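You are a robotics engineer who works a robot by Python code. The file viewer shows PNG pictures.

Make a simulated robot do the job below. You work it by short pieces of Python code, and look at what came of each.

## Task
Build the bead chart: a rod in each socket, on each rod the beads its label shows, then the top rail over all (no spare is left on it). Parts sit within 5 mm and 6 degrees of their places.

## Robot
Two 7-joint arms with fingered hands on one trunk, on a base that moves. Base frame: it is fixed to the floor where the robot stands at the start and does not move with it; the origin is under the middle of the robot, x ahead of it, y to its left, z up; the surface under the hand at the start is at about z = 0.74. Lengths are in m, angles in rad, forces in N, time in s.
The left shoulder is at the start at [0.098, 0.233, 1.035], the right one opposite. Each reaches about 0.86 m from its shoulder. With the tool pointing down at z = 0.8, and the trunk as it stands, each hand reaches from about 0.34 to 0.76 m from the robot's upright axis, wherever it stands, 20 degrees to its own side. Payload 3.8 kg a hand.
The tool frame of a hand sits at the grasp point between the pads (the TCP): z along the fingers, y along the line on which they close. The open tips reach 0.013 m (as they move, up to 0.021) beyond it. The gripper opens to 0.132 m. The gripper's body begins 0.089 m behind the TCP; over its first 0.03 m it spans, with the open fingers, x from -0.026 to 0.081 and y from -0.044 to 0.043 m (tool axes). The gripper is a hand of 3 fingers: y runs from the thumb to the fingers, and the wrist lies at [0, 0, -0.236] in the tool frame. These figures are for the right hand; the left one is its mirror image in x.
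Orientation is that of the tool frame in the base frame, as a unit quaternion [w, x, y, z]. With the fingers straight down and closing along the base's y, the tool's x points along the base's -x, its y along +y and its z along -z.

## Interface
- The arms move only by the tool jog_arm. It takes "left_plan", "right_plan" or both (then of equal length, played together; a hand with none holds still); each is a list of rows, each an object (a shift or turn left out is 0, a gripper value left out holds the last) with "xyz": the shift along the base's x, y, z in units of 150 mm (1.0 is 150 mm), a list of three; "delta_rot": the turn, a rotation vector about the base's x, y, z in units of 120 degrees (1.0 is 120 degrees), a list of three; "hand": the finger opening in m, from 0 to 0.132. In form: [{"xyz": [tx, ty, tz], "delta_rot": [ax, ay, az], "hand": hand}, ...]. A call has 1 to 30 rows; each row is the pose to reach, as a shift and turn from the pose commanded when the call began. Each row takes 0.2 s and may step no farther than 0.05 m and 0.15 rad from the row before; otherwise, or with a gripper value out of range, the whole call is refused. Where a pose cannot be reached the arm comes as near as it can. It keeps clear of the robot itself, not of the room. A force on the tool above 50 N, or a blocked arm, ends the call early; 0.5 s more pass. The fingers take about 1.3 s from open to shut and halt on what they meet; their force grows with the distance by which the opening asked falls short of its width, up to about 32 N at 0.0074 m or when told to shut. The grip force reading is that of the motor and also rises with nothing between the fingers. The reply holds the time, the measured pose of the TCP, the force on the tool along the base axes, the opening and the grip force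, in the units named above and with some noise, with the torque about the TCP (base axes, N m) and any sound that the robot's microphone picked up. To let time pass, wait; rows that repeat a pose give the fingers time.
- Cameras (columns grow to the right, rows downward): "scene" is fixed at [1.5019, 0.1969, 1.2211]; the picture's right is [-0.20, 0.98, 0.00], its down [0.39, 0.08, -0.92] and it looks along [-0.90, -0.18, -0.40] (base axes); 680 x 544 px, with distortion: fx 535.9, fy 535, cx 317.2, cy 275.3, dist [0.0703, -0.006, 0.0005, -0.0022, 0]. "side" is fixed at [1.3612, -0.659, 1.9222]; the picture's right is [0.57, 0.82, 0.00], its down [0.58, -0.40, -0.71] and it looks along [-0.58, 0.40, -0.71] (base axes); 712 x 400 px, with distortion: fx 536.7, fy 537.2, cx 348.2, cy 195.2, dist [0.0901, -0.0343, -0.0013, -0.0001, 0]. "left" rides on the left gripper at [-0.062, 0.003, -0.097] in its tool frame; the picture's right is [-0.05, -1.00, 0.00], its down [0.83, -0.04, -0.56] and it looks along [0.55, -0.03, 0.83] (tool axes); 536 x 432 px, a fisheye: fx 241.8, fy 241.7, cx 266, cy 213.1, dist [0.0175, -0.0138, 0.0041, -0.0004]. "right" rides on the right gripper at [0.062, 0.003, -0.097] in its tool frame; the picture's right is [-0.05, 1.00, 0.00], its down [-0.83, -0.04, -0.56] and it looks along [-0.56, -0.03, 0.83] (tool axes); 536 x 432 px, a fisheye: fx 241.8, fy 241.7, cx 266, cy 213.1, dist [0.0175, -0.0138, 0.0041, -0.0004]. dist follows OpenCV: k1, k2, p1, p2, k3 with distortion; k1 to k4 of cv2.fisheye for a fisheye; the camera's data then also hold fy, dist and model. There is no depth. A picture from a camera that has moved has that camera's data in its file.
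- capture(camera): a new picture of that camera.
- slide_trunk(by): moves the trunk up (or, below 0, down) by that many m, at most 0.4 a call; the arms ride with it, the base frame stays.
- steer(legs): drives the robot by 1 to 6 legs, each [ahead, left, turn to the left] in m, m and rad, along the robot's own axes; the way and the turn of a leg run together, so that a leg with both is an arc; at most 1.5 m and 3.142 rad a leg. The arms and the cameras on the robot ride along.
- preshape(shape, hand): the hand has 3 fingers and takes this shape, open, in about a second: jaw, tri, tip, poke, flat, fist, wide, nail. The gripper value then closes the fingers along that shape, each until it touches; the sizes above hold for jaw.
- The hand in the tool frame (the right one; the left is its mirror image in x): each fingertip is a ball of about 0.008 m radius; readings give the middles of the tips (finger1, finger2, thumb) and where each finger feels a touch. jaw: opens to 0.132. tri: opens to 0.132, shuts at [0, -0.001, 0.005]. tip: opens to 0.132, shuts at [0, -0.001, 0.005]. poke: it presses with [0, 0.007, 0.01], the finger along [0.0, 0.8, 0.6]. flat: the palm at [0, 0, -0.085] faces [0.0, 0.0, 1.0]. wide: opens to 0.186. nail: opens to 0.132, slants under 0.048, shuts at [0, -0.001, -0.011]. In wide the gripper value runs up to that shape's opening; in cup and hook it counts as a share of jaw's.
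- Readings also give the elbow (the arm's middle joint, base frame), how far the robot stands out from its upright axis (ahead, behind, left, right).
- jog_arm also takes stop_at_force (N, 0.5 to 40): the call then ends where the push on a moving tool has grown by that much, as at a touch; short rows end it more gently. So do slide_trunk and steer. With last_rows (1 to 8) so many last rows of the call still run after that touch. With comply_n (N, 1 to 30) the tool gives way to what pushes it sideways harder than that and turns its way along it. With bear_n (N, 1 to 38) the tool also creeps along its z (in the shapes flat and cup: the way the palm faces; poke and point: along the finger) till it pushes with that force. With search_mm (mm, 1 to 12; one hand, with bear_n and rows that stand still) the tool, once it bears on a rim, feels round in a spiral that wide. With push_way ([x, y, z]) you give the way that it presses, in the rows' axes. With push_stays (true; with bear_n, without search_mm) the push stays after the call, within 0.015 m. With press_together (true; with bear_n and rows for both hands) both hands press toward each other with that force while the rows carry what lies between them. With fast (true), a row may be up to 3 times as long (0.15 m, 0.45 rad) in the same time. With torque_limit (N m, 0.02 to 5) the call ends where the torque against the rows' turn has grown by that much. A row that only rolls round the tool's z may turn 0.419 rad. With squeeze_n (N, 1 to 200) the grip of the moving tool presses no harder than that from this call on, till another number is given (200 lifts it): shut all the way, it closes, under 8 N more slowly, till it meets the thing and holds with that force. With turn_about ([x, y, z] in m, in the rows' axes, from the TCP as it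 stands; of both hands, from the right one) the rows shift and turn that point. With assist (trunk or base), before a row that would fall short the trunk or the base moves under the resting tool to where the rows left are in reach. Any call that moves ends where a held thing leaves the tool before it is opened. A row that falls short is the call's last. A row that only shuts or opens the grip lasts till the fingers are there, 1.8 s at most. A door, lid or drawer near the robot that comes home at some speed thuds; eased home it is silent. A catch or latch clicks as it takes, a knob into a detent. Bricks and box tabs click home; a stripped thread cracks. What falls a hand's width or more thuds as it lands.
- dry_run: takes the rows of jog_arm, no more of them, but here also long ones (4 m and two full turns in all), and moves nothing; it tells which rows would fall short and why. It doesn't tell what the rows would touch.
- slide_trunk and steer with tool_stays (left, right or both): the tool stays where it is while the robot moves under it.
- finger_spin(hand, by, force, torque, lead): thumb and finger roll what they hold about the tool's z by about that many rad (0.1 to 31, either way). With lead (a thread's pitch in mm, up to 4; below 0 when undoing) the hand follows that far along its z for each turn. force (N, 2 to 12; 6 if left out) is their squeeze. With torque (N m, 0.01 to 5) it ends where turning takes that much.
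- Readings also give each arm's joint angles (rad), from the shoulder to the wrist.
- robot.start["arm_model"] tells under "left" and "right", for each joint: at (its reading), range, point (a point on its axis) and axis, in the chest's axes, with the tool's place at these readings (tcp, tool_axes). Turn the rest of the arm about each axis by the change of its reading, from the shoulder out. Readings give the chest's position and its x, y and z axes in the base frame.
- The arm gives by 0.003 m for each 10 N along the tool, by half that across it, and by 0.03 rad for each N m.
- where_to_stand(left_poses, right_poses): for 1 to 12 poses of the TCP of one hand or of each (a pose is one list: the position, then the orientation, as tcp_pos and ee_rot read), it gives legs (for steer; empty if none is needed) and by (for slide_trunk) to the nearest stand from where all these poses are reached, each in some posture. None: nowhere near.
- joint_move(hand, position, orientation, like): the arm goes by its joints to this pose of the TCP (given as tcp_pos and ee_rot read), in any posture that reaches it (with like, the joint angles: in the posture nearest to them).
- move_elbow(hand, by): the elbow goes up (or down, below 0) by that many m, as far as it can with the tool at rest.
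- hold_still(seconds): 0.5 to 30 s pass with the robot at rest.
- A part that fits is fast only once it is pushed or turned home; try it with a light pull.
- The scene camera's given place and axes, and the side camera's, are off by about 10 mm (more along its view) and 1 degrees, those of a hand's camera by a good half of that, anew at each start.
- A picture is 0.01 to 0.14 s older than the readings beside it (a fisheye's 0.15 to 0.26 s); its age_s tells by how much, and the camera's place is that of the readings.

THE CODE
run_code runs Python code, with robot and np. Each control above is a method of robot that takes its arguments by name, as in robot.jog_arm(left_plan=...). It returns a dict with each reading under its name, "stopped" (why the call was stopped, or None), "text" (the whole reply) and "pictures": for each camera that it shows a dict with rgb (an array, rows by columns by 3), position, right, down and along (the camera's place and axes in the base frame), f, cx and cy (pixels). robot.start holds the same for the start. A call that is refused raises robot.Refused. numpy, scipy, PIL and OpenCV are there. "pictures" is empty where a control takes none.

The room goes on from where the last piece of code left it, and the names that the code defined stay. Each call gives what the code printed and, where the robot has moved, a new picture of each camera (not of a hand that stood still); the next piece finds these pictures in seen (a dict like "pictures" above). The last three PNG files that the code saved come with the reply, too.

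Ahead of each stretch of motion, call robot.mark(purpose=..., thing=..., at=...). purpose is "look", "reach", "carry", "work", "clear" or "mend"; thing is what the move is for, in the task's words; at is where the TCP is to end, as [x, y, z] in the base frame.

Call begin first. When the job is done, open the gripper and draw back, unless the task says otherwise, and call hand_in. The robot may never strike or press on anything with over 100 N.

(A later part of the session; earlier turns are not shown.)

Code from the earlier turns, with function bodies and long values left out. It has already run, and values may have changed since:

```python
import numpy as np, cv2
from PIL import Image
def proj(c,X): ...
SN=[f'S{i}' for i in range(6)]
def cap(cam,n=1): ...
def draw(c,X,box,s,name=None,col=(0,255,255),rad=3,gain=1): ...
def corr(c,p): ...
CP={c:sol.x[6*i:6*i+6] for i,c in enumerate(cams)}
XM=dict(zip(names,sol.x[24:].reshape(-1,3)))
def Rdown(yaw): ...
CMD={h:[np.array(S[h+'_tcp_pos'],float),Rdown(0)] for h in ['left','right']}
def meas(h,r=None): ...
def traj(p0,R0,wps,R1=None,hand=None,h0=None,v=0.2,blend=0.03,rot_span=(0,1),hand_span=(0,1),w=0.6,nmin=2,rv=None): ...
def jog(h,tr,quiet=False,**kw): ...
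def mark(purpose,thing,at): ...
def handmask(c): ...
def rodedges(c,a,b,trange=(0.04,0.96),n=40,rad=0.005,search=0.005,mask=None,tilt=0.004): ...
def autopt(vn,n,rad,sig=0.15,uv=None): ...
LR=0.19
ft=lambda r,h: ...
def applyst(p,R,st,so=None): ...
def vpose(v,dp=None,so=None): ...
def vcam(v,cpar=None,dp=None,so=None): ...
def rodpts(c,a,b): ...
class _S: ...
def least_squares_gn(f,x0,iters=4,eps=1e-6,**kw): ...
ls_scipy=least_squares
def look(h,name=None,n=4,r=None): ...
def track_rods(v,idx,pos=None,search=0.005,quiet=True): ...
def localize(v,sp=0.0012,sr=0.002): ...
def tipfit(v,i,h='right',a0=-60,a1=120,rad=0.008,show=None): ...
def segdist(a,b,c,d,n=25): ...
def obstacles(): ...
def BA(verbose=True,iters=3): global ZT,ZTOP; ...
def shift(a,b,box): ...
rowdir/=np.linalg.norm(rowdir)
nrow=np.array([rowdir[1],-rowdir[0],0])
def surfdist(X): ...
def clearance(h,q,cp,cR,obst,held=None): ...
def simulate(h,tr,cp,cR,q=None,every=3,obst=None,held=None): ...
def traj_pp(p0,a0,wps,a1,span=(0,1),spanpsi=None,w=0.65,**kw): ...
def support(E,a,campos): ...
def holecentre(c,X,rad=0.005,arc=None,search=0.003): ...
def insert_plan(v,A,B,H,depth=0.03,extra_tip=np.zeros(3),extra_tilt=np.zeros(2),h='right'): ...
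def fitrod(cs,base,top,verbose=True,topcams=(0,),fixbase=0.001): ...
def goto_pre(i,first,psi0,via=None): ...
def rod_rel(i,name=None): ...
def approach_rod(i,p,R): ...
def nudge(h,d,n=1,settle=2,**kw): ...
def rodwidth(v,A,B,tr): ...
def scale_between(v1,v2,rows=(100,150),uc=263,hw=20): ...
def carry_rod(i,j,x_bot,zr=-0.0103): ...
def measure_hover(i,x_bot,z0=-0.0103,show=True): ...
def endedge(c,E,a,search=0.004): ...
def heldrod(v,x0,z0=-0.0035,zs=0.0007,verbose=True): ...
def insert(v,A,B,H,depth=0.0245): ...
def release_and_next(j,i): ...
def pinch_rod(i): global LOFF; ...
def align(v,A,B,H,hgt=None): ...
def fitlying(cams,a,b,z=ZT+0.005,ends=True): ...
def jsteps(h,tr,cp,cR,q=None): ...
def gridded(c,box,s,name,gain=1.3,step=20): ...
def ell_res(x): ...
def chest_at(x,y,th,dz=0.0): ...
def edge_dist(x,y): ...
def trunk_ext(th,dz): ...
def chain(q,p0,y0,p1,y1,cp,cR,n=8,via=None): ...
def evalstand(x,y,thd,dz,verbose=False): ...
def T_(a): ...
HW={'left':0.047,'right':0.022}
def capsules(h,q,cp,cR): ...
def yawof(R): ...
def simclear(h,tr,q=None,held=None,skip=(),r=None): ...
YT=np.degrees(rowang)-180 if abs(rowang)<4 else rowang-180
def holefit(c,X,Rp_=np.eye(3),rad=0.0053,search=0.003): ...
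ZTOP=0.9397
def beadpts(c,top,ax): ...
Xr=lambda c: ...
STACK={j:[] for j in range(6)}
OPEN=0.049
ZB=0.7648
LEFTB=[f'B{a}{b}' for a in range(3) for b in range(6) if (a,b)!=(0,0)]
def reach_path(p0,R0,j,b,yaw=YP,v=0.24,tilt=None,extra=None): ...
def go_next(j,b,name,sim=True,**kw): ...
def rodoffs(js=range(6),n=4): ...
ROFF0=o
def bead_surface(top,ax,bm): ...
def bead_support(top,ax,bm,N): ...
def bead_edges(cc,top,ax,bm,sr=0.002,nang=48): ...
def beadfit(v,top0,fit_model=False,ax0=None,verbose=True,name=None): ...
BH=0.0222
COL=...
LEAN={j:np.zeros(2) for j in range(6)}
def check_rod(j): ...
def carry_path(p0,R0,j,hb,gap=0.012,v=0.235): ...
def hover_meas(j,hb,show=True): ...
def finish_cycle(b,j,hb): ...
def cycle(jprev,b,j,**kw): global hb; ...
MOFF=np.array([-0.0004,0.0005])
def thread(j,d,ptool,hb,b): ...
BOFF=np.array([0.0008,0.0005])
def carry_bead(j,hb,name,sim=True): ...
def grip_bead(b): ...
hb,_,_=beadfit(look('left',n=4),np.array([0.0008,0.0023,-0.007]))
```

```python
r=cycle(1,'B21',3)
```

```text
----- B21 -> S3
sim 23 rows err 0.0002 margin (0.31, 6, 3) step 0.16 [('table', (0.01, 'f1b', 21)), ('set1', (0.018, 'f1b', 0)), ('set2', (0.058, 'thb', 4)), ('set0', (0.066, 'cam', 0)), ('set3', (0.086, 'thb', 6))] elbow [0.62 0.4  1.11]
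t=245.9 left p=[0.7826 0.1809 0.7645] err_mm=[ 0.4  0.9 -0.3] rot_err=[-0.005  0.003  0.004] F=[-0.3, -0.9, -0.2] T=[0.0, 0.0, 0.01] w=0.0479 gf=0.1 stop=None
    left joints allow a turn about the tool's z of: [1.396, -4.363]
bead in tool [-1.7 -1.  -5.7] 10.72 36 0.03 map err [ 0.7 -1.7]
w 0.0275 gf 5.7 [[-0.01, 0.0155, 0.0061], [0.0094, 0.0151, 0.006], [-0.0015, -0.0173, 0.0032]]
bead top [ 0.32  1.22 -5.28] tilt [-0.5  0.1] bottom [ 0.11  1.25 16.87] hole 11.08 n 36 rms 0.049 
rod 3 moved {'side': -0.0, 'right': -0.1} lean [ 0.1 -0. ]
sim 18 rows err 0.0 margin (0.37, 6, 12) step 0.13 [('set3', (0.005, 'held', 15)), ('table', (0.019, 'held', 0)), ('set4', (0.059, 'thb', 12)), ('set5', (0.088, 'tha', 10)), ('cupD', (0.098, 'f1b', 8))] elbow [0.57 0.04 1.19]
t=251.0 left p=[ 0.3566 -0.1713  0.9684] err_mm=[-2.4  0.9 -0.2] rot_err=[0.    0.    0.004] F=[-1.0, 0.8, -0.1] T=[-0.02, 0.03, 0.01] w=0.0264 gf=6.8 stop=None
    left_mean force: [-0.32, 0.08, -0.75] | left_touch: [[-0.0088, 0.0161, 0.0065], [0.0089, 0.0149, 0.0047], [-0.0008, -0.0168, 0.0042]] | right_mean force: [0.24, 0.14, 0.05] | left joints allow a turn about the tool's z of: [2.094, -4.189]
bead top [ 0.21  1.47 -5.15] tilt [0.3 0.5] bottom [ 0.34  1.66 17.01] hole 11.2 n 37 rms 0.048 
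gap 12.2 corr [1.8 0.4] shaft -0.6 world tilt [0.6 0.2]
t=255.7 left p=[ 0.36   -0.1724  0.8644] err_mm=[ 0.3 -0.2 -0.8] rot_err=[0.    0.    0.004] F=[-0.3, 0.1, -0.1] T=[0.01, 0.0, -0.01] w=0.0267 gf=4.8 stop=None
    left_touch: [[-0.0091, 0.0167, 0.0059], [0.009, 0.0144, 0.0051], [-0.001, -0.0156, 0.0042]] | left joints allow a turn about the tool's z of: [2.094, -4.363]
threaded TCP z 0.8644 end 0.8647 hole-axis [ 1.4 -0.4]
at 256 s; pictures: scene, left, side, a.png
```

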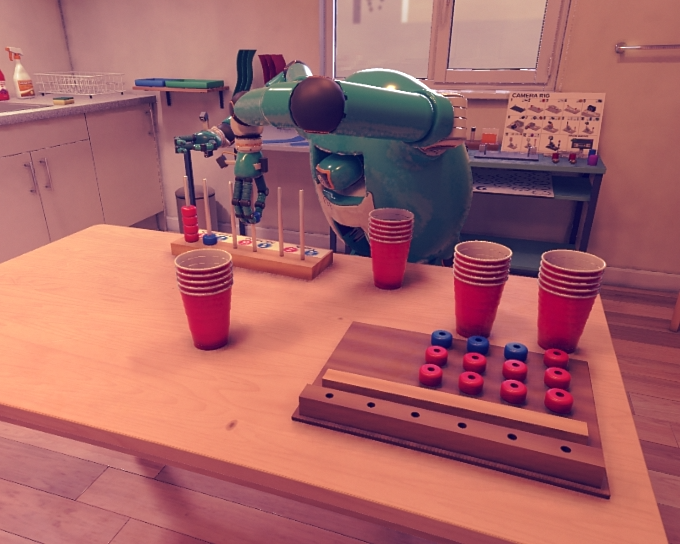

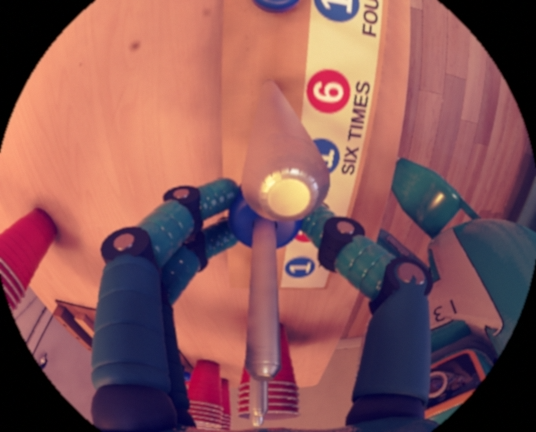

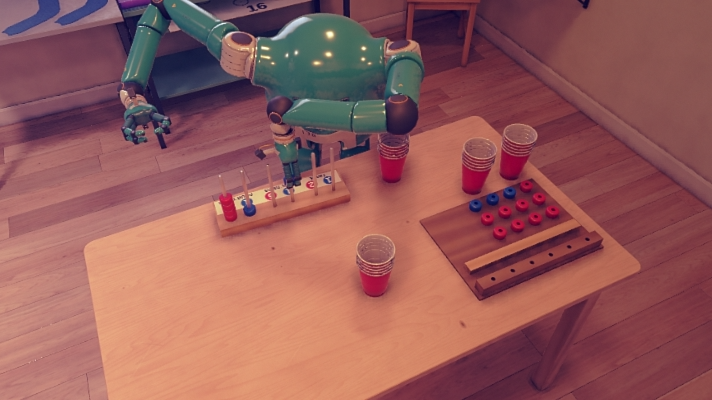

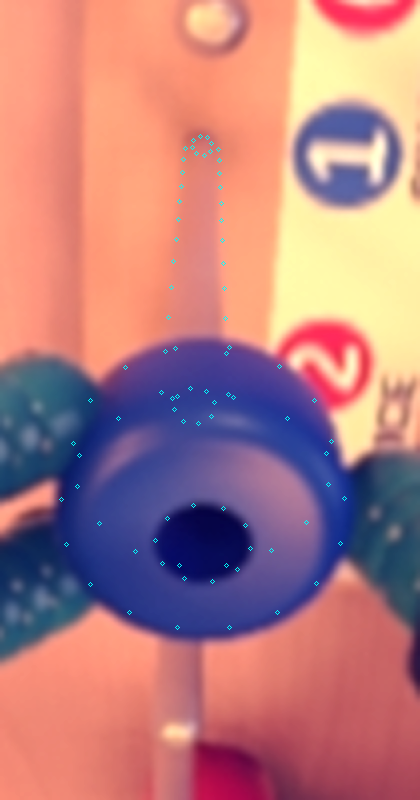

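```python
r=cycle(3,'B22',2)
```

```text
----- B22 -> S2
sim 21 rows err 0.0002 margin (0.36, 6, 4) step 0.13 [('table', (0.01, 'f1b', 19)), ('set3', (0.018, 'thb', 0)), ('set2', (0.068, 'cam', 0)), ('set4', (0.069, 'thb', 4)), ('cupD', (0.093, 'f1b', 7))] elbow [0.6  0.43 1.13]
t=261.5 left p=[0.793  0.2385 0.7656] err_mm=[ 0.5 -0.7  0.8] rot_err=[ 0.002 -0.001  0.001] F=[-0.7, -0.6, 0.3] T=[0.02, 0.0, 0.01] w=0.0492 gf=0.1 stop=None
    left joints allow a turn about the tool's z of: [1.222, -4.538]
bead in tool [-1.8  1.3 -4.9] 10.32 36 0.05 map err [ 1.8 -1.3]
w 0.0291 gf 8.4 [[-0.009, 0.017, 0.0048], [0.0085, 0.0175, 0.0047], [-0.0008, -0.0163, 0.0037]]
bead top [ 0.34  2.08 -6.11] tilt [ 0.4 -0.3] bottom [ 0.51  1.97 16.05] hole 10.81 n 33 rms 0.094 
rod 2 moved {'scene': -0.1, 'side': 0.2, 'right': -0.3} lean [-0.2 -0.1]
sim 20 rows err 0.0 margin (0.37, 6, 14) step 0.13 [('set2', (0.004, 'held', 17)), ('table', (0.019, 'held', 0)), ('set3', (0.05, 'thb', 14)), ('set4', (0.079, 'tha', 12)), ('cupD', (0.096, 'f1b', 9))] elbow [0.54 0.   1.19]
t=267.0 left p=[ 0.3441 -0.226   0.9669] err_mm=[-0.1 -0.8 -0.9] rot_err=[-0.004  0.005 -0.   ] F=[-0.5, 1.0, -0.3] T=[0.0, -0.04, -0.02] w=0.0279 gf=8.0 stop=None
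    left_mean force: [-0.43, 0.02, -0.25] | left_touch: [[-0.0092, 0.0169, 0.005], [0.009, 0.0175, 0.005], [-0.0003, -0.0151, 0.0038]] | right_mean force: [-0.18, -0.05, -0.17] | left joints allow a turn about the tool's z of: [1.92, -4.363]
bead top [ 0.27  2.95 -6.28] tilt [-0.7 -0.6] bottom [ 0.01  2.7  15.88] hole 10.91 n 39 rms 0.102 
gap 11.1 corr [0.1 1.5] shaft 0.0 world tilt [-1.  -0.7]
t=271.7 left p=[ 0.3475 -0.2253  0.8643] err_mm=[ 3.1 -0.8 -0.9] rot_err=[-0.004  0.005 -0.   ] F=[-0.9, -0.3, 0.0] T=[0.04, 0.0, -0.03] w=0.0279 gf=7.9 stop=None
    left_touch: [[-0.0089, 0.0167, 0.0048], [0.0081, 0.0176, 0.0049], [-0.0007, -0.0158, 0.0048]] | left joints allow a turn about the tool's z of: [1.92, -4.538]
threaded TCP z 0.8643 end 0.8647 hole-axis [ 4.  -0.5]
at 272 s; pictures: scene, left, side, a.png
```

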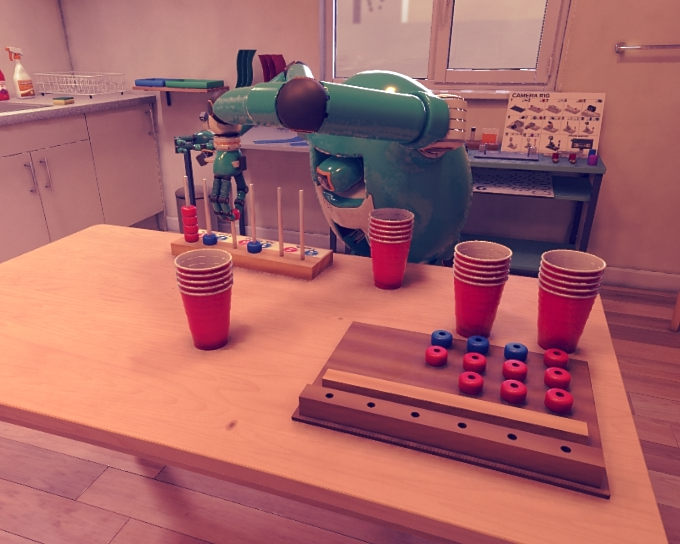

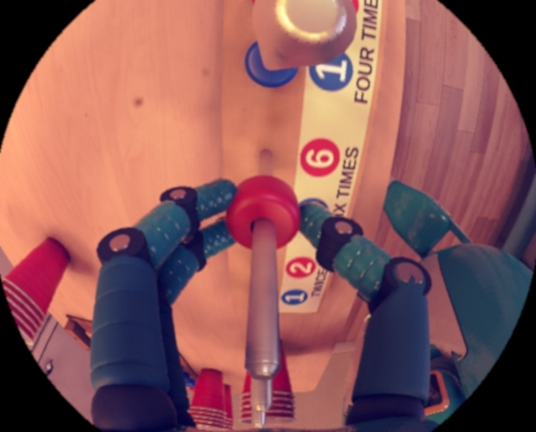

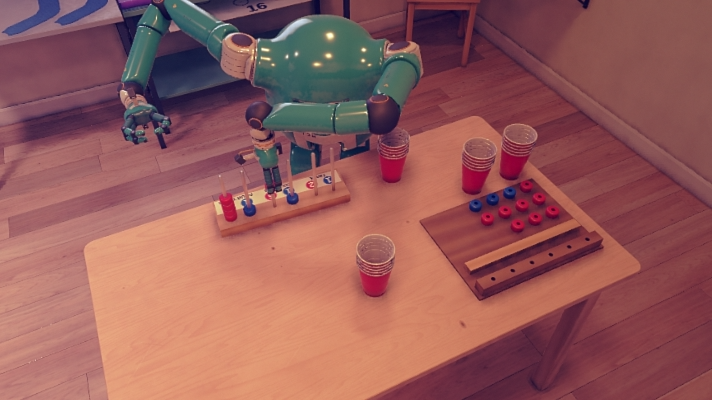

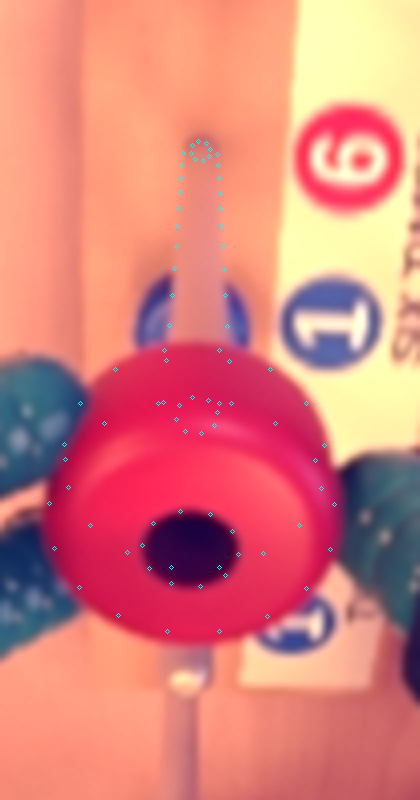

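```python
r=cycle(2,'B12',2)
```

```text
----- B12 -> S2
sim 22 rows err 0.0 margin (0.35, 6, 3) step 0.14 [('table', (0.01, 'f1b', 20)), ('set2', (0.018, 'f1b', 0)), ('cupB', (0.058, 'brk', 17)), ('set3', (0.062, 'thb', 4)), ('set1', (0.067, 'cam', 0))] elbow [0.57 0.45 1.14]
t=277.7 left p=[0.7362 0.2488 0.7651] err_mm=[ 0.7 -0.3  0.3] rot_err=[-0.005 -0.004 -0.003] F=[0.4, -1.1, 1.0] T=[0.0, 0.01, -0.01] w=0.0484 gf=0.1 stop=None
    left joints allow a turn about the tool's z of: [1.396, -4.538]
bead in tool [ 0.5 -0.2 -5.4] 11.0 36 0.04 map err [0.1 0.2]
w 0.0286 gf 7.9 [[-0.0094, 0.017, 0.0045], [0.0088, 0.0167, 0.0044], [-0.0015, -0.0146, 0.0048]]
bead top [-0.13  2.54 -6.51] tilt [ 0.6 -0.8] bottom [ 0.11  2.22 15.64] hole 10.88 n 41 rms 0.101 
rod 2 moved {'scene': -0.5, 'side': -1.2, 'right': -0.5} lean [1.2 0.7]
sim 20 rows err 0.0 margin (0.33, 6, 14) step 0.13 [('set2', (0.003, 'held', 17)), ('table', (0.019, 'held', 0)), ('set3', (0.049, 'thb', 14)), ('cupB', (0.058, 'brk', 0)), ('set4', (0.079, 'tha', 12))] elbow [ 0.54 -0.    1.18]
t=283.3 left p=[ 0.3446 -0.2244  0.9681] err_mm=[-0.6 -0.6  0.7] rot_err=[-0.002 -0.001  0.002] F=[0.5, -0.4, -0.6] T=[0.01, -0.01, -0.01] w=0.0282 gf=8.7 stop=None
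    left_mean force: [0.07, 0.27, -0.33] | left_touch: [[-0.0083, 0.0182, 0.0042], [0.0094, 0.0168, 0.0052], [-0.0023, -0.0146, 0.0039]] | right_mean force: [-0.31, -0.14, 0.06] | left joints allow a turn about the tool's z of: [1.92, -4.363]
bead top [-0.2   3.06 -6.36] tilt [-0.8 -0.7] bottom [-0.5   2.79 15.79] hole 10.9 n 41 rms 0.097 
gap 12.2 corr [0.4 1.4] shaft -0.5 world tilt [-0.8 -0.7]
t=287.9 left p=[ 0.3431 -0.2241  0.8652] err_mm=[-1.5 -0.1  0. ] rot_err=[-0.003  0.     0.002] F=[0.2, 0.4, -0.5] T=[0.01, -0.01, 0.0] w=0.0278 gf=8.7 stop=None
    left_touch: [[-0.0097, 0.0176, 0.0054], [0.0093, 0.0161, 0.0047], [-0.0019, -0.015, 0.0045]] | left joints allow a turn about the tool's z of: [1.92, -4.538]
threaded TCP z 0.8652 end 0.8647 hole-axis [-0.5  0.3]
at 288 s; pictures: scene, left, side, a.png
```

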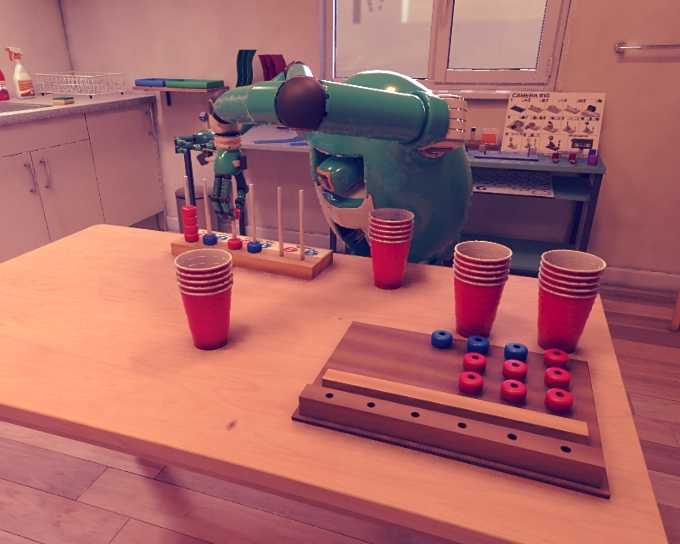

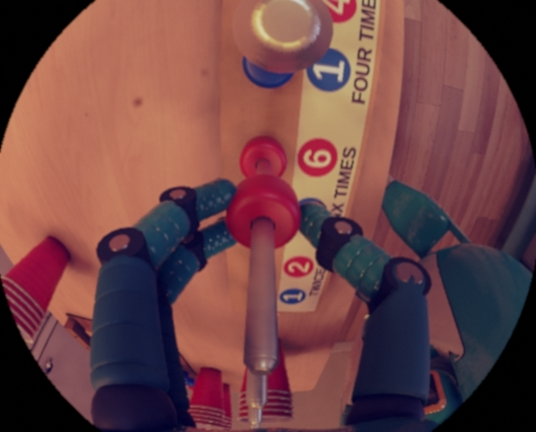

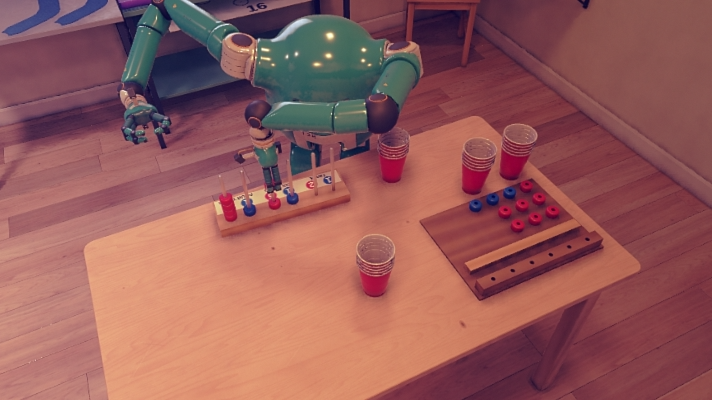

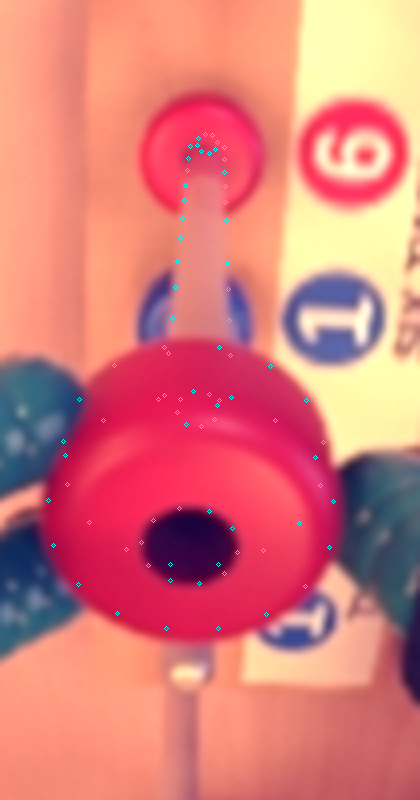

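```python
r=cycle(2,'B23',2)
```

```text
----- B23 -> S2
sim 24 rows err 0.0 margin (0.35, 6, 3) step 0.14 [('table', (0.01, 'f1b', 22)), ('set2', (0.018, 'f1b', 0)), ('set3', (0.059, 'thb', 4)), ('set1', (0.066, 'cam', 0)), ('set4', (0.083, 'thb', 5))] elbow [0.58 0.45 1.14]
t=294.3 left p=[0.8044 0.2992 0.7656] err_mm=[1.2 1.  0.8] rot_err=[-0.003 -0.001 -0.   ] F=[-0.1, 0.0, -0.6] T=[0.0, 0.02, 0.0] w=0.0486 gf=0.1 stop=None
    left joints allow a turn about the tool's z of: [1.047, -4.712]
bead in tool [ 0.4 -0.7 -4.5] 10.91 36 0.04 map err [0.1 0.5]
w 0.0285 gf 7.9 [[-0.0091, 0.0171, 0.0044], [0.0096, 0.0171, 0.0055], [-0.0011, -0.0154, 0.0044]]
bead top [ 0.31  2.86 -6.19] tilt [ 1.  -1.5] bottom [ 0.69  2.27 15.95] hole 10.87 n 35 rms 0.089 
rod 2 moved {'scene': -0.2, 'side': 0.4, 'right': -0.1} lean [-0.5 -0.1]
sim 21 rows err 0.0 margin (0.31, 6, 15) step 0.13 [('set2', (0.004, 'held', 18)), ('table', (0.019, 'held', 0)), ('set3', (0.049, 'thb', 15)), ('set4', (0.079, 'tha', 13)), ('cupD', (0.096, 'f1b', 10))] elbow [ 0.54 -0.    1.17]
t=300.3 left p=[ 0.3421 -0.2269  0.9727] err_mm=[-1.1 -1.9  5. ] rot_err=[0.001 0.006 0.005] F=[0.1, 1.0, 1.1] T=[0.02, -0.03, 0.02] w=0.0282 gf=7.2 stop=None
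    left_mean force: [-0.49, -0.1, -0.48] | left_touch: [[-0.0083, 0.0162, 0.0046], [0.0098, 0.0163, 0.0047], [-0.0013, -0.0149, 0.0033]] | right_mean force: [0.43, -0.11, 0.12] | left joints allow a turn about the tool's z of: [1.92, -4.363]
bead top [ 0.    3.08 -6.05] tilt [ 0.2 -1.1] bottom [ 0.07  2.67 16.1 ] hole 10.89 n 40 rms 0.107 
gap 16.5 corr [1.6 2.4] shaft 0.2 world tilt [-1.3  0.4]
t=305.0 left p=[ 0.3444 -0.2236  0.8669] err_mm=[-0.2  0.6  1.7] rot_err=[-0.001  0.007  0.005] F=[-0.1, 0.1, 0.7] T=[0.01, 0.0, -0.03] w=0.0278 gf=7.6 stop=None
    left_touch: [[-0.0088, 0.0165, 0.0058], [0.009, 0.0159, 0.0043], [-0.001, -0.016, 0.0042]] | left joints allow a turn about the tool's z of: [1.92, -4.014]
threaded TCP z 0.8669 end 0.8647 hole-axis [0.9 0.9]
at 305 s; pictures: scene, right, side, a.png
```

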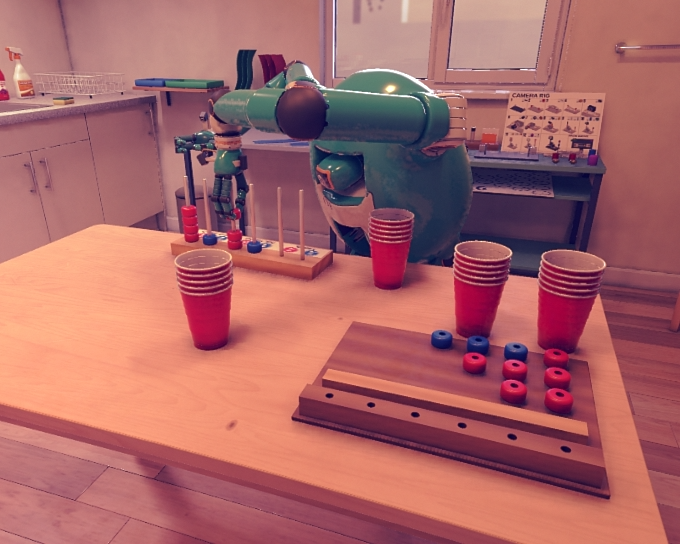

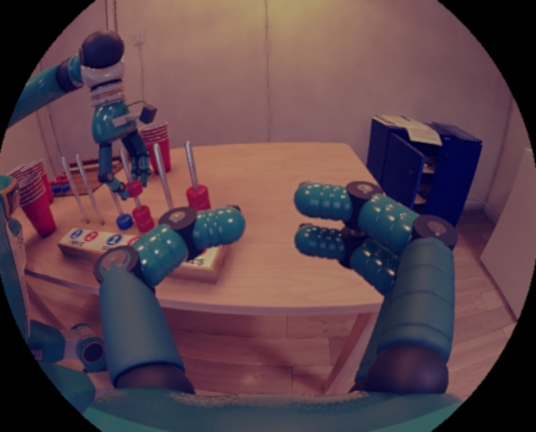

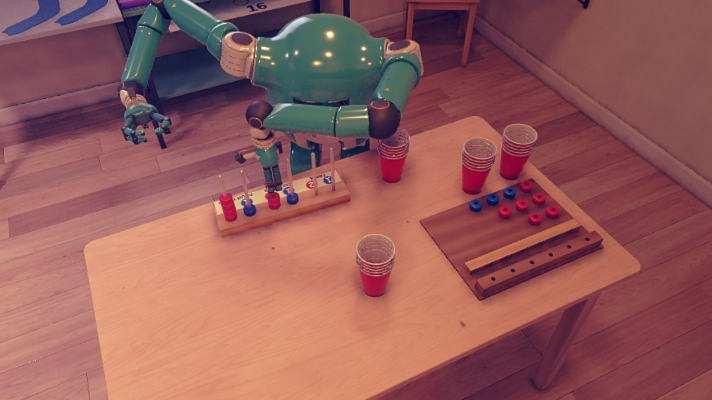

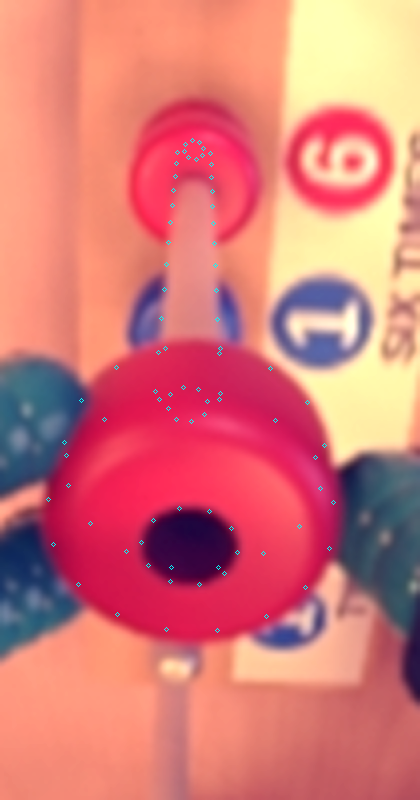

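```python
print(r['left_elbow'],r['left_joint angles'],r['chest position'])
r=cycle(2,'B13',2); print(r['left_elbow'],r['left_joint angles'],r['chest position'])
```

```text
[0.553, -0.0077, 1.1169] [2.185, 0.354, -1.36, 1.676, -1.449, 1.503, -0.956] [0.1657, 0.0768, 1.0669]
----- B13 -> S2
sim 23 rows err 0.0 margin (0.31, 6, 4) step 0.14 [('table', (0.01, 'f1b', 21)), ('set2', (0.018, 'f1b', 0)), ('set3', (0.046, 'thb', 3)), ('cupB', (0.051, 'tha', 17)), ('set1', (0.067, 'cam', 0))] elbow [0.55 0.47 1.16]
t=311.1 left p=[0.7464 0.3108 0.7651] err_mm=[0.5 2.4 0.3] rot_err=[-0.005  0.003 -0.005] F=[0.5, -0.6, -0.6] T=[-0.03, 0.01, -0.01] w=0.0493 gf=0.1 stop=None
    left joints allow a turn about the tool's z of: [1.222, -4.712]
bead in tool [-2.2 -0.1 -5.4] 10.91 36 0.04 map err [ 0.8 -0.3]
w 0.0281 gf 4.1 [[-0.0106, 0.0172, 0.0046], [0.0075, 0.0128, 0.0051], [-0.002, -0.015, 0.0035]]
bead top [-3.41  1.2  -7.  ] tilt [0.8 0.2] bottom [-3.11  1.26 15.16] hole 10.87 n 39 rms 0.08 
rod 2 moved {'scene': 0.3, 'side': 0.5, 'right': -0.7} lean [ 0.  -0.5]
sim 21 rows err 0.0 margin (0.31, 6, 14) step 0.13 [('set2', (0.003, 'held', 18)), ('table', (0.019, 'held', 0)), ('set3', (0.049, 'thb', 15)), ('cupB', (0.053, 'body', 0)), ('set4', (0.079, 'tha', 13))] elbow [ 0.54 -0.    1.17]
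t=317.1 left p=[ 0.3466 -0.2225  0.968 ] err_mm=[ 0.4 -0.4  1.1] rot_err=[-0.008 -0.003  0.004] F=[0.4, -0.5, -0.7] T=[0.0, 0.0, 0.01] w=0.0261 gf=7.7 stop=None
    left_mean force: [-0.19, -0.02, -0.36] | left_touch: [[-0.0098, 0.0173, 0.0054], [0.0078, 0.0129, 0.0049], [-0.003, -0.0139, 0.0037]] | right_mean force: [0.52, -0.15, -0.36] | left joints allow a turn about the tool's z of: [1.92, -4.363]
bead top [-5.03  2.09 -7.35] tilt [ 2.  -1.1] bottom [-4.26  1.66 14.78] hole 10.85 n 39 rms 0.158 
gap 12.7 corr [0.  1.3] shaft -0.2 world tilt [-0.4  1.9]
t=321.7 left p=[ 0.3467 -0.2204  0.8638] err_mm=[ 0.3  0.4 -1.4] rot_err=[ 0.003 -0.     0.002] F=[0.0, -0.4, -0.3] T=[0.0, -0.03, 0.0] w=0.0253 gf=7.3 stop=None
    left_touch: [[-0.0103, 0.0178, 0.0057], [0.0084, 0.0128, 0.0051], [-0.0015, -0.0136, 0.0041]] | left joints allow a turn about the tool's z of: [1.92, -4.538]
threaded TCP z 0.8638 end 0.8647 hole-axis [ 1.  -0.5]
[0.5533, -0.0061, 1.1177] [2.215, 0.367, -1.374, 1.688, -1.426, 1.496, -0.955] [0.1671, 0.0758, 1.0616]
at 322 s; pictures: scene, right, left, side, a.png
```

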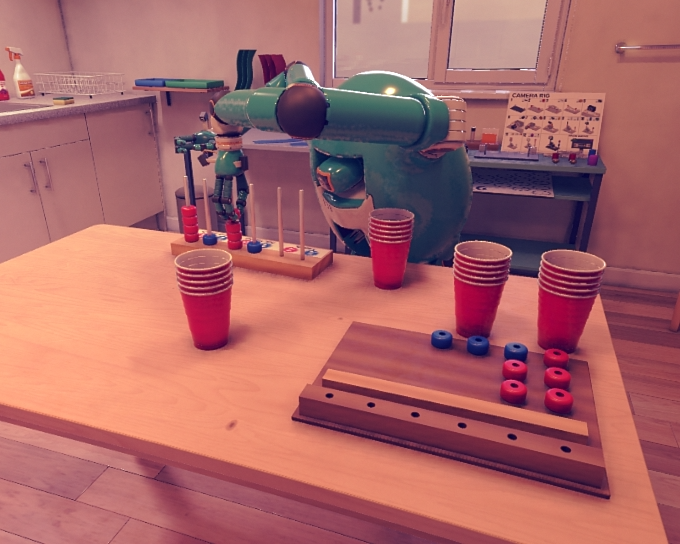

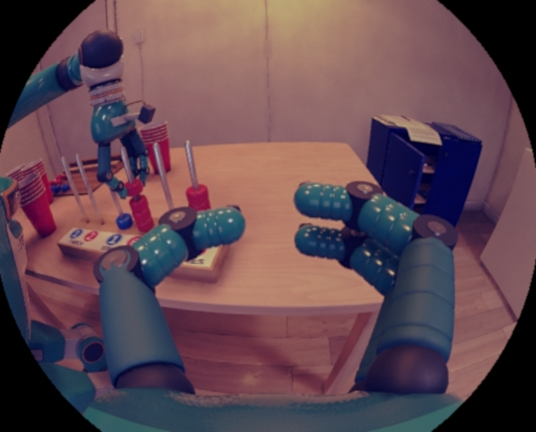

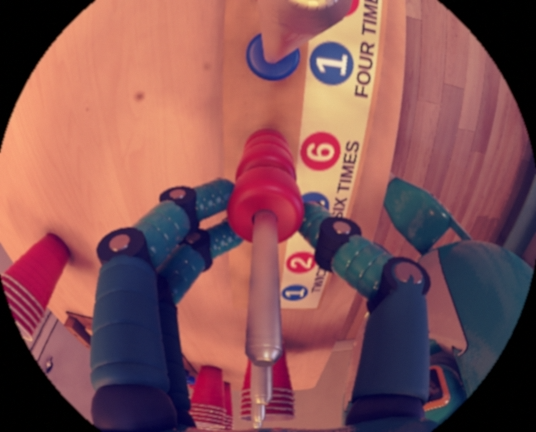

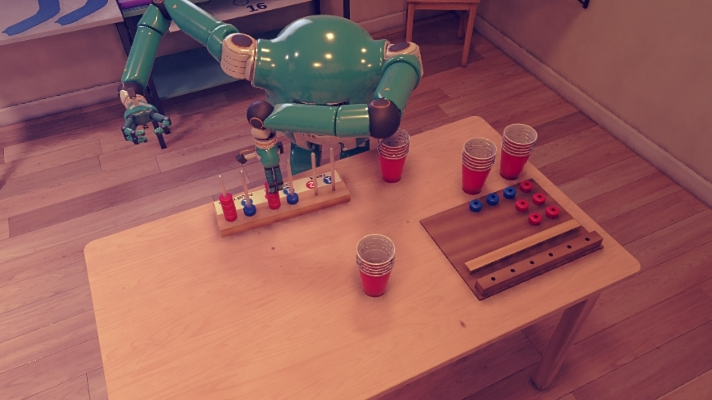

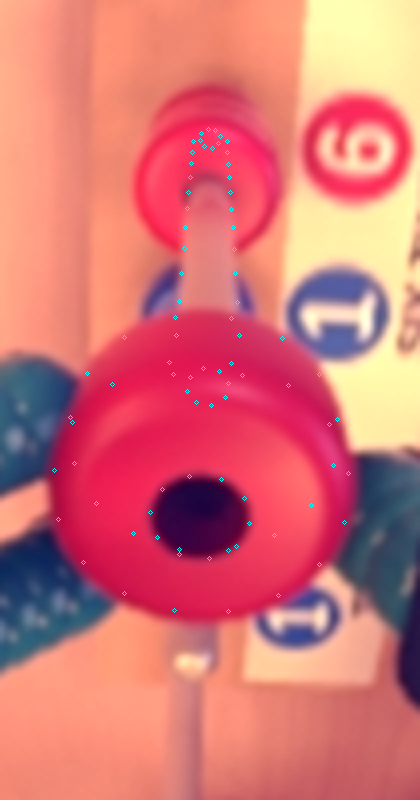

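```python
def grip_bead(b):
    v1=look('left',n=3); p1,R1=vpose(v1); Bm=XM[b]+np.r_[BOFF,0]; H1,rr,n,sd=holefit(vcam(v1),Bm); t_=R1.T@(H1-p1); tm=R1.T@(Bm-p1)
    print('bead in tool',np.round(t_*1000,1),round(rr*2000,2),n,round(sd,2),'by map',np.round(tm*1000,1))
    assert n>25 and abs(t_[0]+0.0008)<0.0045 and abs(t_[1]-0.0012)<0.0045 and abs(p1[2]-ZB)<0.0035
    te=(t_+tm)/2 if 2*rr>0.0107 else tm
    dd=R1@np.array([te[0]+0.0001,0.5*(te[1]-0.0012),0])*0.85; dd[2]=0
    if np.linalg.norm(dd)<0.0008: dd*=0
    p0,R0=CMD['left']; r=jog('left',([(p0+dd,R0,OPEN-0.004)] if dd.any() else [])+[(p0+dd,R0,0.0)],squeeze_n=8,quiet=True)
    print('shift',np.round(dd*1000,1),'w',r['left_grip_width'],'gf',r['left_grip_force'],r.get('left_touch'))
    assert r.get('left_touch') and all(t is not None for t in r['left_touch']) and 0.024<r['left_grip_width']<0.036
    LEFTB.remove(b)
    v2=look('left',n=4); p2,R2=vpose(v2); hb,ax,_=beadfit(v2,np.r_[0,0.0022,p2[2]-0.7708],ax0=R2.T@[0,0,-1.]); return hb
r=cycle(2,'B24',2)
```

```text
----- B24 -> S2
sim 25 rows err 0.0 margin (0.31, 6, 3) step 0.13 [('table', (0.01, 'f1b', 23)), ('set2', (0.018, 'f1b', 0)), ('set3', (0.044, 'thb', 3)), ('set1', (0.066, 'cam', 0)), ('set4', (0.082, 'thb', 5))] elbow [0.57 0.46 1.14]
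t=328.3 left p=[0.8149 0.3573 0.7666] err_mm=[ 1.7 -0.1  1.8] rot_err=[-0.002  0.001 -0.   ] F=[0.0, -0.4, -0.8] T=[0.01, 0.0, 0.03] w=0.0485 gf=0.0 stop=None
    left joints allow a turn about the tool's z of: [0.873, -4.887]
bead in tool [ 0.7  0.5 -4.1] 11.02 36 0.04 by map [ 1.5  0.  -4.1]
shift [-0.9  0.6  0. ] w 0.0297 gf 5.8 [[-0.0095, 0.0156, 0.0055], [0.0083, 0.0146, 0.0048], [-0.0016, -0.0157, 0.0038]]
bead top [-1.    1.32 -5.21] tilt [ 0.9 -0.3] bottom [-0.67  1.22 16.94] hole 10.86 n 37 rms 0.093 
rod 2 moved {'scene': -5.8, 'side': 1.7, 'right': -3.5} lean [-3.6  0.8]
sim 22 rows err 0.0 margin (0.3, 6, 16) step 0.13 [('set2', (0.005, 'held', 19)), ('table', (0.019, 'held', 0)), ('set3', (0.049, 'thb', 16)), ('set4', (0.078, 'tha', 14)), ('cupD', (0.096, 'f1b', 11))] elbow [ 0.54 -0.    1.17]
t=334.4 left p=[ 0.3431 -0.2209  0.9692] err_mm=[1.2 2.3 0.5] rot_err=[-0.004  0.005 -0.   ] F=[-0.1, 0.3, 1.3] T=[0.02, 0.03, -0.01] w=0.0286 gf=6.0 stop=None
    left_mean force: [-0.36, 0.01, -0.57] | left_touch: [[-0.01, 0.017, 0.0047], [0.0082, 0.0135, 0.0052], [-0.0021, -0.0143, 0.0037]] | right_mean force: [-0.26, 0.34, -0.38] | left joints allow a turn about the tool's z of: [1.92, -4.363]
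bead top [-3.24  1.51 -5.47] tilt [ 1.3 -0.8] bottom [-2.76  1.21 16.68] hole 10.92 n 39 rms 0.119 
gap 13.5 corr [0.  0.3] shaft None world tilt [-0.6  1.3]
Traceback (most recent call last):
  File "code135", line 13, in <module>
    r=cycle(2,'B24',2)
  File "code127", line 40, in cycle
    go_next(jprev,b,COL[b],**kw); hb=grip_bead(b); return finish_cycle(b,j,hb)
                                                          ~~~~~~~~~~~~^^^^^^^^
  File "code127", line 36, in finish_cycle
    carry_bead(j,hb,COL[b]); d,p,hb=hover_meas(j,hb); return thread(j,d,p,hb,b)
                                    ~~~~~~~~~~^^^^^^
  File "code127", line 32, in hover_meas
    assert np.abs(top-hb).max()<0.002 and np.abs(ax[:2]).max()<0.06 and np.abs(d).max()<0.0055 and bot[2]-ZTOP>0.007
           ^^^^^^^^^^^^^^^^^^^^^^^^^^^^^^^^^^^^^^^^^^^^^^^^^^^^^^^^^^^^^^^^^^^^^^^^^^^^^^^^^^^^^^^^^^^^^^^^^^^^^^^^^
AssertionError
at 334 s; pictures: scene, left, side, a.png
```

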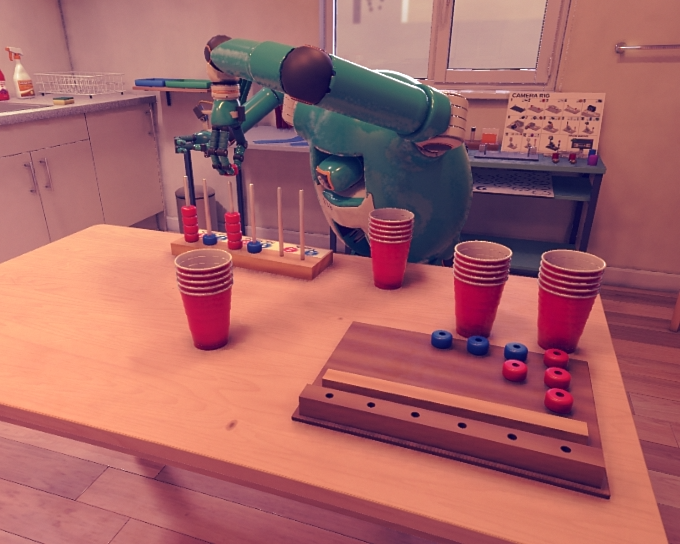

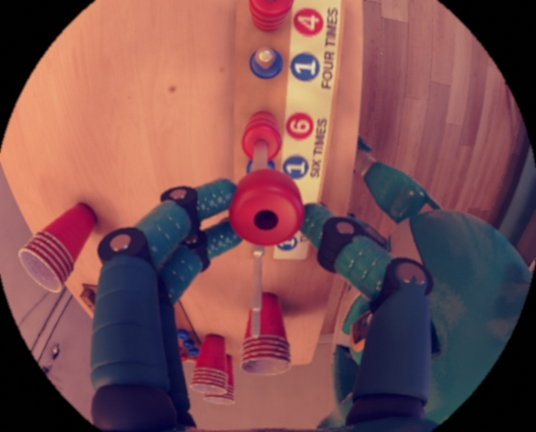

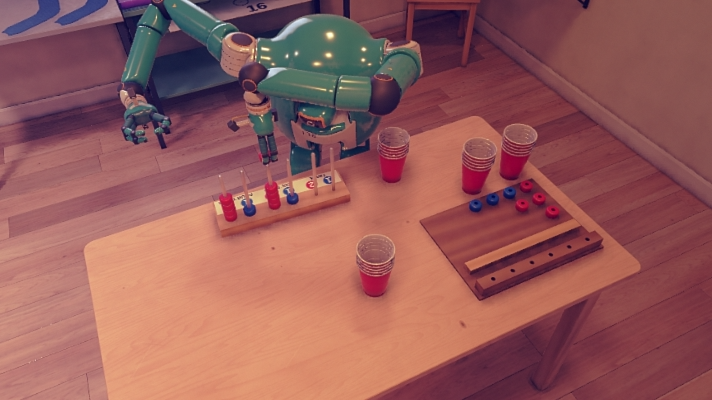

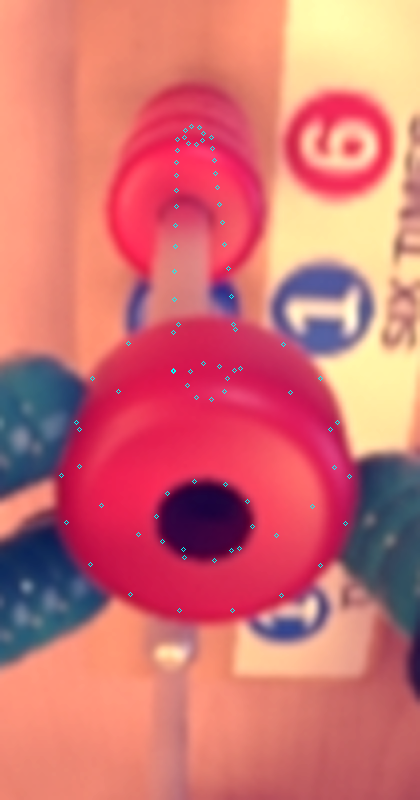

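```python
cs=corr(cap('scene',8),CP['scene']); cd=corr(cap('side',8),CP['side']); vr=look('right',n=8); cr=vcam(vr); v=look('left',n=6); c=vcam(v)
s=XM['S2']; ims=[]
for cam,s_ in ((cs,12),(cd,14),(cr,10)):
    u=proj(cam,np.r_[s[:2],0.915])[0].astype(int); hh=420//s_; ww=280//s_
    ims.append(draw(cam,Xr(cam),(u[0]-ww,u[1]-hh,u[0]+ww,u[1]+hh),s_,rad=2,gain=1.2,col=(0,0,255))[:830])
Image.fromarray(np.hstack(ims)).save('b.png')
draw(c,Xr(c),(220,30,310,190),7,'a.png',rad=2,gain=1.2,col=(0,0,255))
for nm,cam,tr_ in (('scene',cs,(0.6,0.96)),('side',cd,(0.62,0.96)),('right',cr,(0.6,0.96)),('left',c,(0.57,0.8))):
    E=rodedges(cam,s,s+[0,0,0.165],trange=tr_,n=14,search=0.005,tilt=0.004); sd=np.cross([0,0,1],s-cam['position']); sd/=np.linalg.norm(sd)
    print(nm,np.round(sd[:2],2),None if E is None else (np.round(E[:,4]*1000,1),np.round(np.median(E[:,3])*1000,1)))
```

```text
scene [ 0.34 -0.94] (array([-5.3, -5.2, -5.2, -5.2, -5.1, -5. , -5. , -5. , -5. , -4.9]), np.float64(12.8))
side [-0.39 -0.92] (array([1.7, 1.6, 1.5, 1.6, 1.7, 2.1, 2.1, 2.2, 2.3, 2.2, 2.1]), np.float64(9.9))
right [-0.49  0.87] (array([-2. , -2.1, -2. , -1.9, -2. , -3.2, -2.9, -3.2, -3.9]), np.float64(10.3))
left [-0.97  0.25] (array([-1.4, -1.3, -1.3, -1.2, -1.2, -1.2]), np.float64(10.7))
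at 334 s; pictures: b.png, a.png
```

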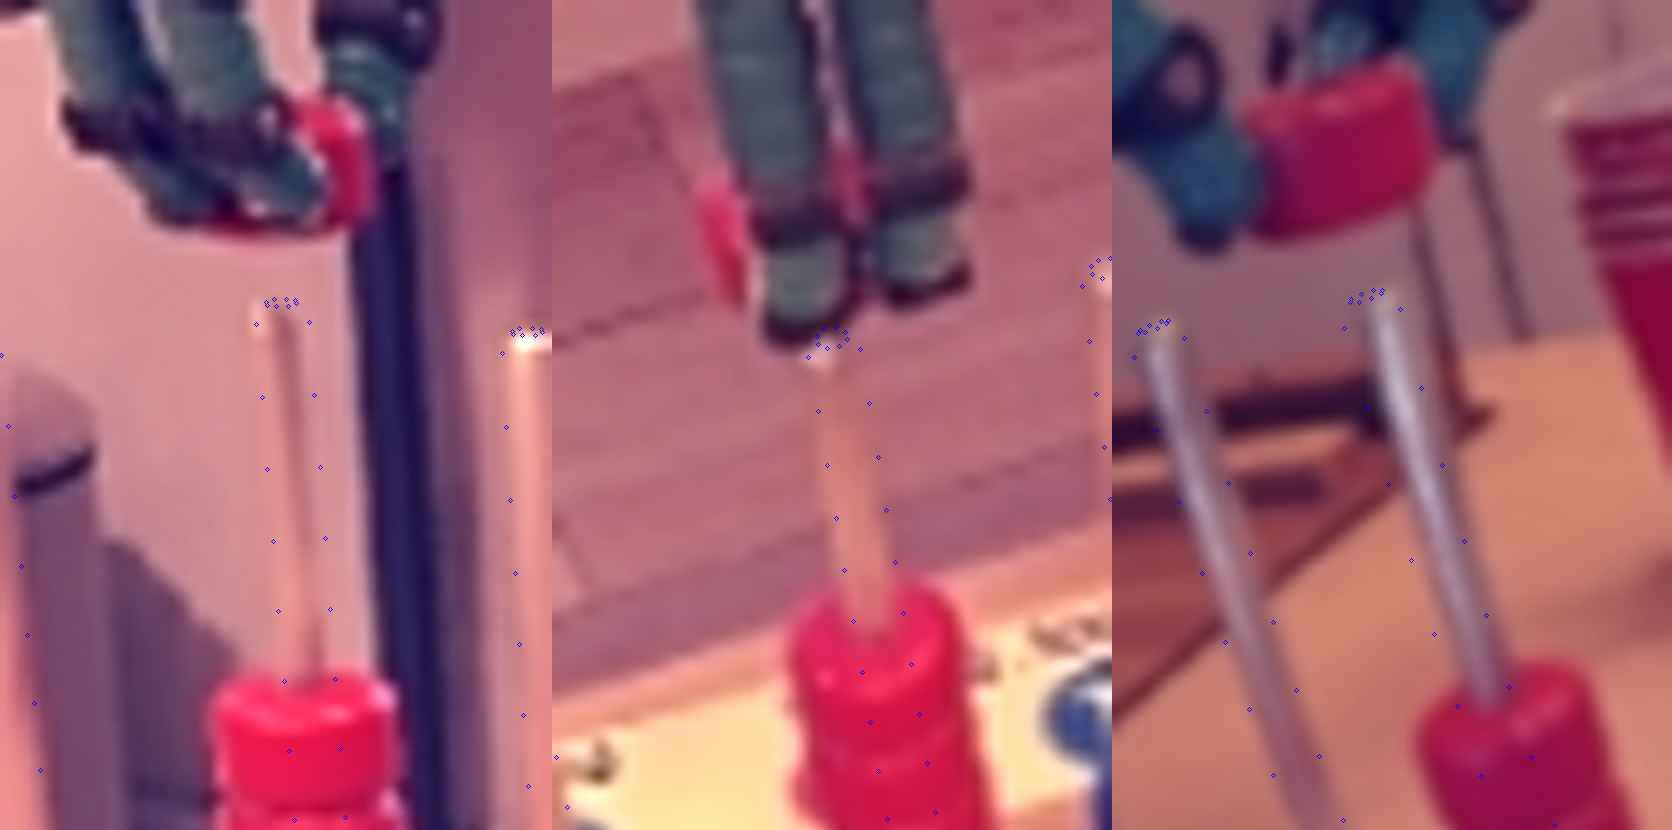

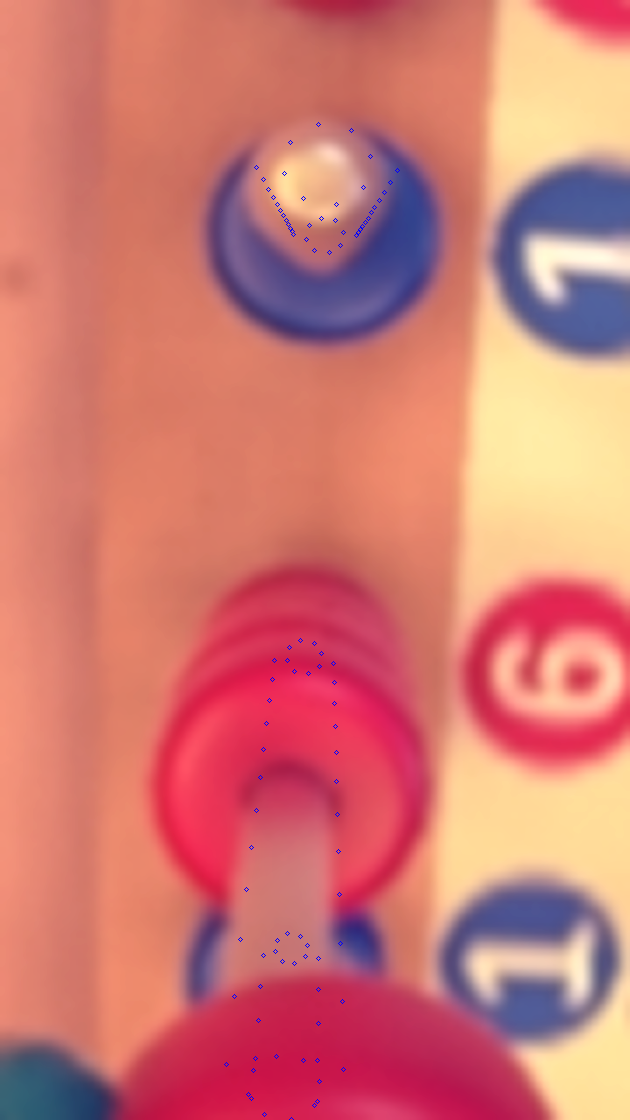

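```python
def lean_rows(j,o,cams):
    s=XM[SN[j]]; t0=min(0.9,max(0.55,(0.024*len(STACK[j])+0.008)/0.165)); k_=(1+0.07)/((t0+0.965)/2+0.07); rows=[]
    for nm in cams:
        if nm=='scene' and j>=2: continue
        if (j,nm) in o and (j,nm) in ROFF0:
            others=[o[(k,nm)]-ROFF0[(k,nm)] for k in range(6) if k!=j and (k,nm) in o and (k,nm) in ROFF0 and len(STACK[k])<2]
            dd=(o[(j,nm)]-ROFF0[(j,nm)]-(np.median(others) if (len(others)>1 and nm=='right') else 0))*k_
            sd=np.cross([0,0,1],s-cams[nm]['position'])[:2]; sd/=np.linalg.norm(sd); rows.append((nm,sd,dd,0.0005 if nm!='right' else 0.0007))
    return rows
def solve_lean(rows):
    s_=ls_scipy(lambda x:np.r_[[(sd@x-dd)/sg for nm,sd,dd,sg in rows],x/0.002],np.zeros(2),loss='soft_l1',x_scale=0.001)
    return s_.x,{nm:(round(float(dd)*1000,1),round(float(sd@s_.x-dd)*1000,1)) for nm,sd,dd,sg in rows}
def check_rod(j):
    o,cams=rodoffs(n=5); LR[j]=lean_rows(j,o,cams); LEAN[j],dv=solve_lean(LR[j]); print('rod',j,dv,'lean',np.round(LEAN[j]*1000,1)); return dv
LR={}
def hover_meas(j,hb,show=True,dmax=0.0055):
    v=look('left',n=5); c=vcam(v); p,R=vpose(v); s=XM[SN[j]]
    top,ax,_=beadfit(v,hb); bot=p+R@(top+ax*BH)
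    t0=(BH*len(STACK[j])+0.006)/0.165; rows=list(LR[j])
    E=rodedges(c,s,s+np.r_[LEAN[j],0.165],trange=(min(t0,0.72),0.8),n=16,search=0.004,tilt=0.002)
    if E is not None and len(E)>=5 and 0.009<np.median(E[:,3])<0.0112:
        sd=np.cross([0,0,1],s-c['position'])[:2]; sd/=np.linalg.norm(sd); tm=np.median(E[:,2])
        rows.append(('left',sd,(np.median(E[:,4])+sd@LEAN[j]*tm+0.0002)*(1.07/(tm+0.07) if len(STACK[j])>=2 else 0.8),0.0005))
    LEAN[j],dv=solve_lean(rows); stop=s+np.r_[LEAN[j],0.165]; d=(stop-bot)[:2]+[0.0001,0.0002]
    print('gap',round((bot[2]-ZTOP)*1000,1),'corr',np.round(d*1000,1),'lean',np.round(LEAN[j]*1000,1),dv,'world tilt',np.round(np.degrees((R@ax)[:2]),1))
    draw(c,np.r_[rodpts(c,s,stop),beadpts(c,p+R@top,R@ax)],(215,90,320,290),4,'a.png',rad=2,gain=1.3)
    assert np.abs(top-hb).max()<0.003 and np.abs(ax[:2]).max()<0.06 and np.abs(d).max()<dmax and bot[2]-ZTOP>0.007 and all(abs(x[1])<1.3 for x in dv.values())
    return d,p,top
check_rod(2); hb=np.array([-0.0032,0.0015,-0.0055]); d,p,hb=hover_meas(2,hb)
assert np.abs(LEAN[2]-[0.0006,-0.0022]).max()<0.001
r=thread(2,d,p,hb,'B24')
```

```text
rod 2 {'side': (2.2, -0.1)} lean [-0.6 -2. ]
bead top [-3.25  1.51 -5.48] tilt [ 1.2 -0.8] bottom [-2.77  1.19 16.66] hole 10.91 n 39 rms 0.112 
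gap 13.5 corr [ 4.5 -3.1] lean [ 0.8 -2.6] {'side': (2.2, -0.1), 'left': (-1.6, 0.1)} world tilt [-0.7  1.3]
t=338.4 left p=[ 0.3454 -0.2232  0.8832] err_mm=[-0.9 -0.3 -0.4] rot_err=[-0.004  0.005 -0.   ] F=[0.9, -1.0, -0.2] T=[-0.02, -0.02, 0.0] w=0.0261 gf=6.4 stop=None
    left_touch: [[-0.0102, 0.0171, 0.0051], [0.0082, 0.0133, 0.0049], [-0.0014, -0.0142, 0.0042]] | left joints allow a turn about the tool's z of: [1.92, -4.538]
threaded TCP z 0.8832 end 0.8831 hole-axis [-0.4 -1.4]
at 338 s; pictures: scene, left, side, a.png
```

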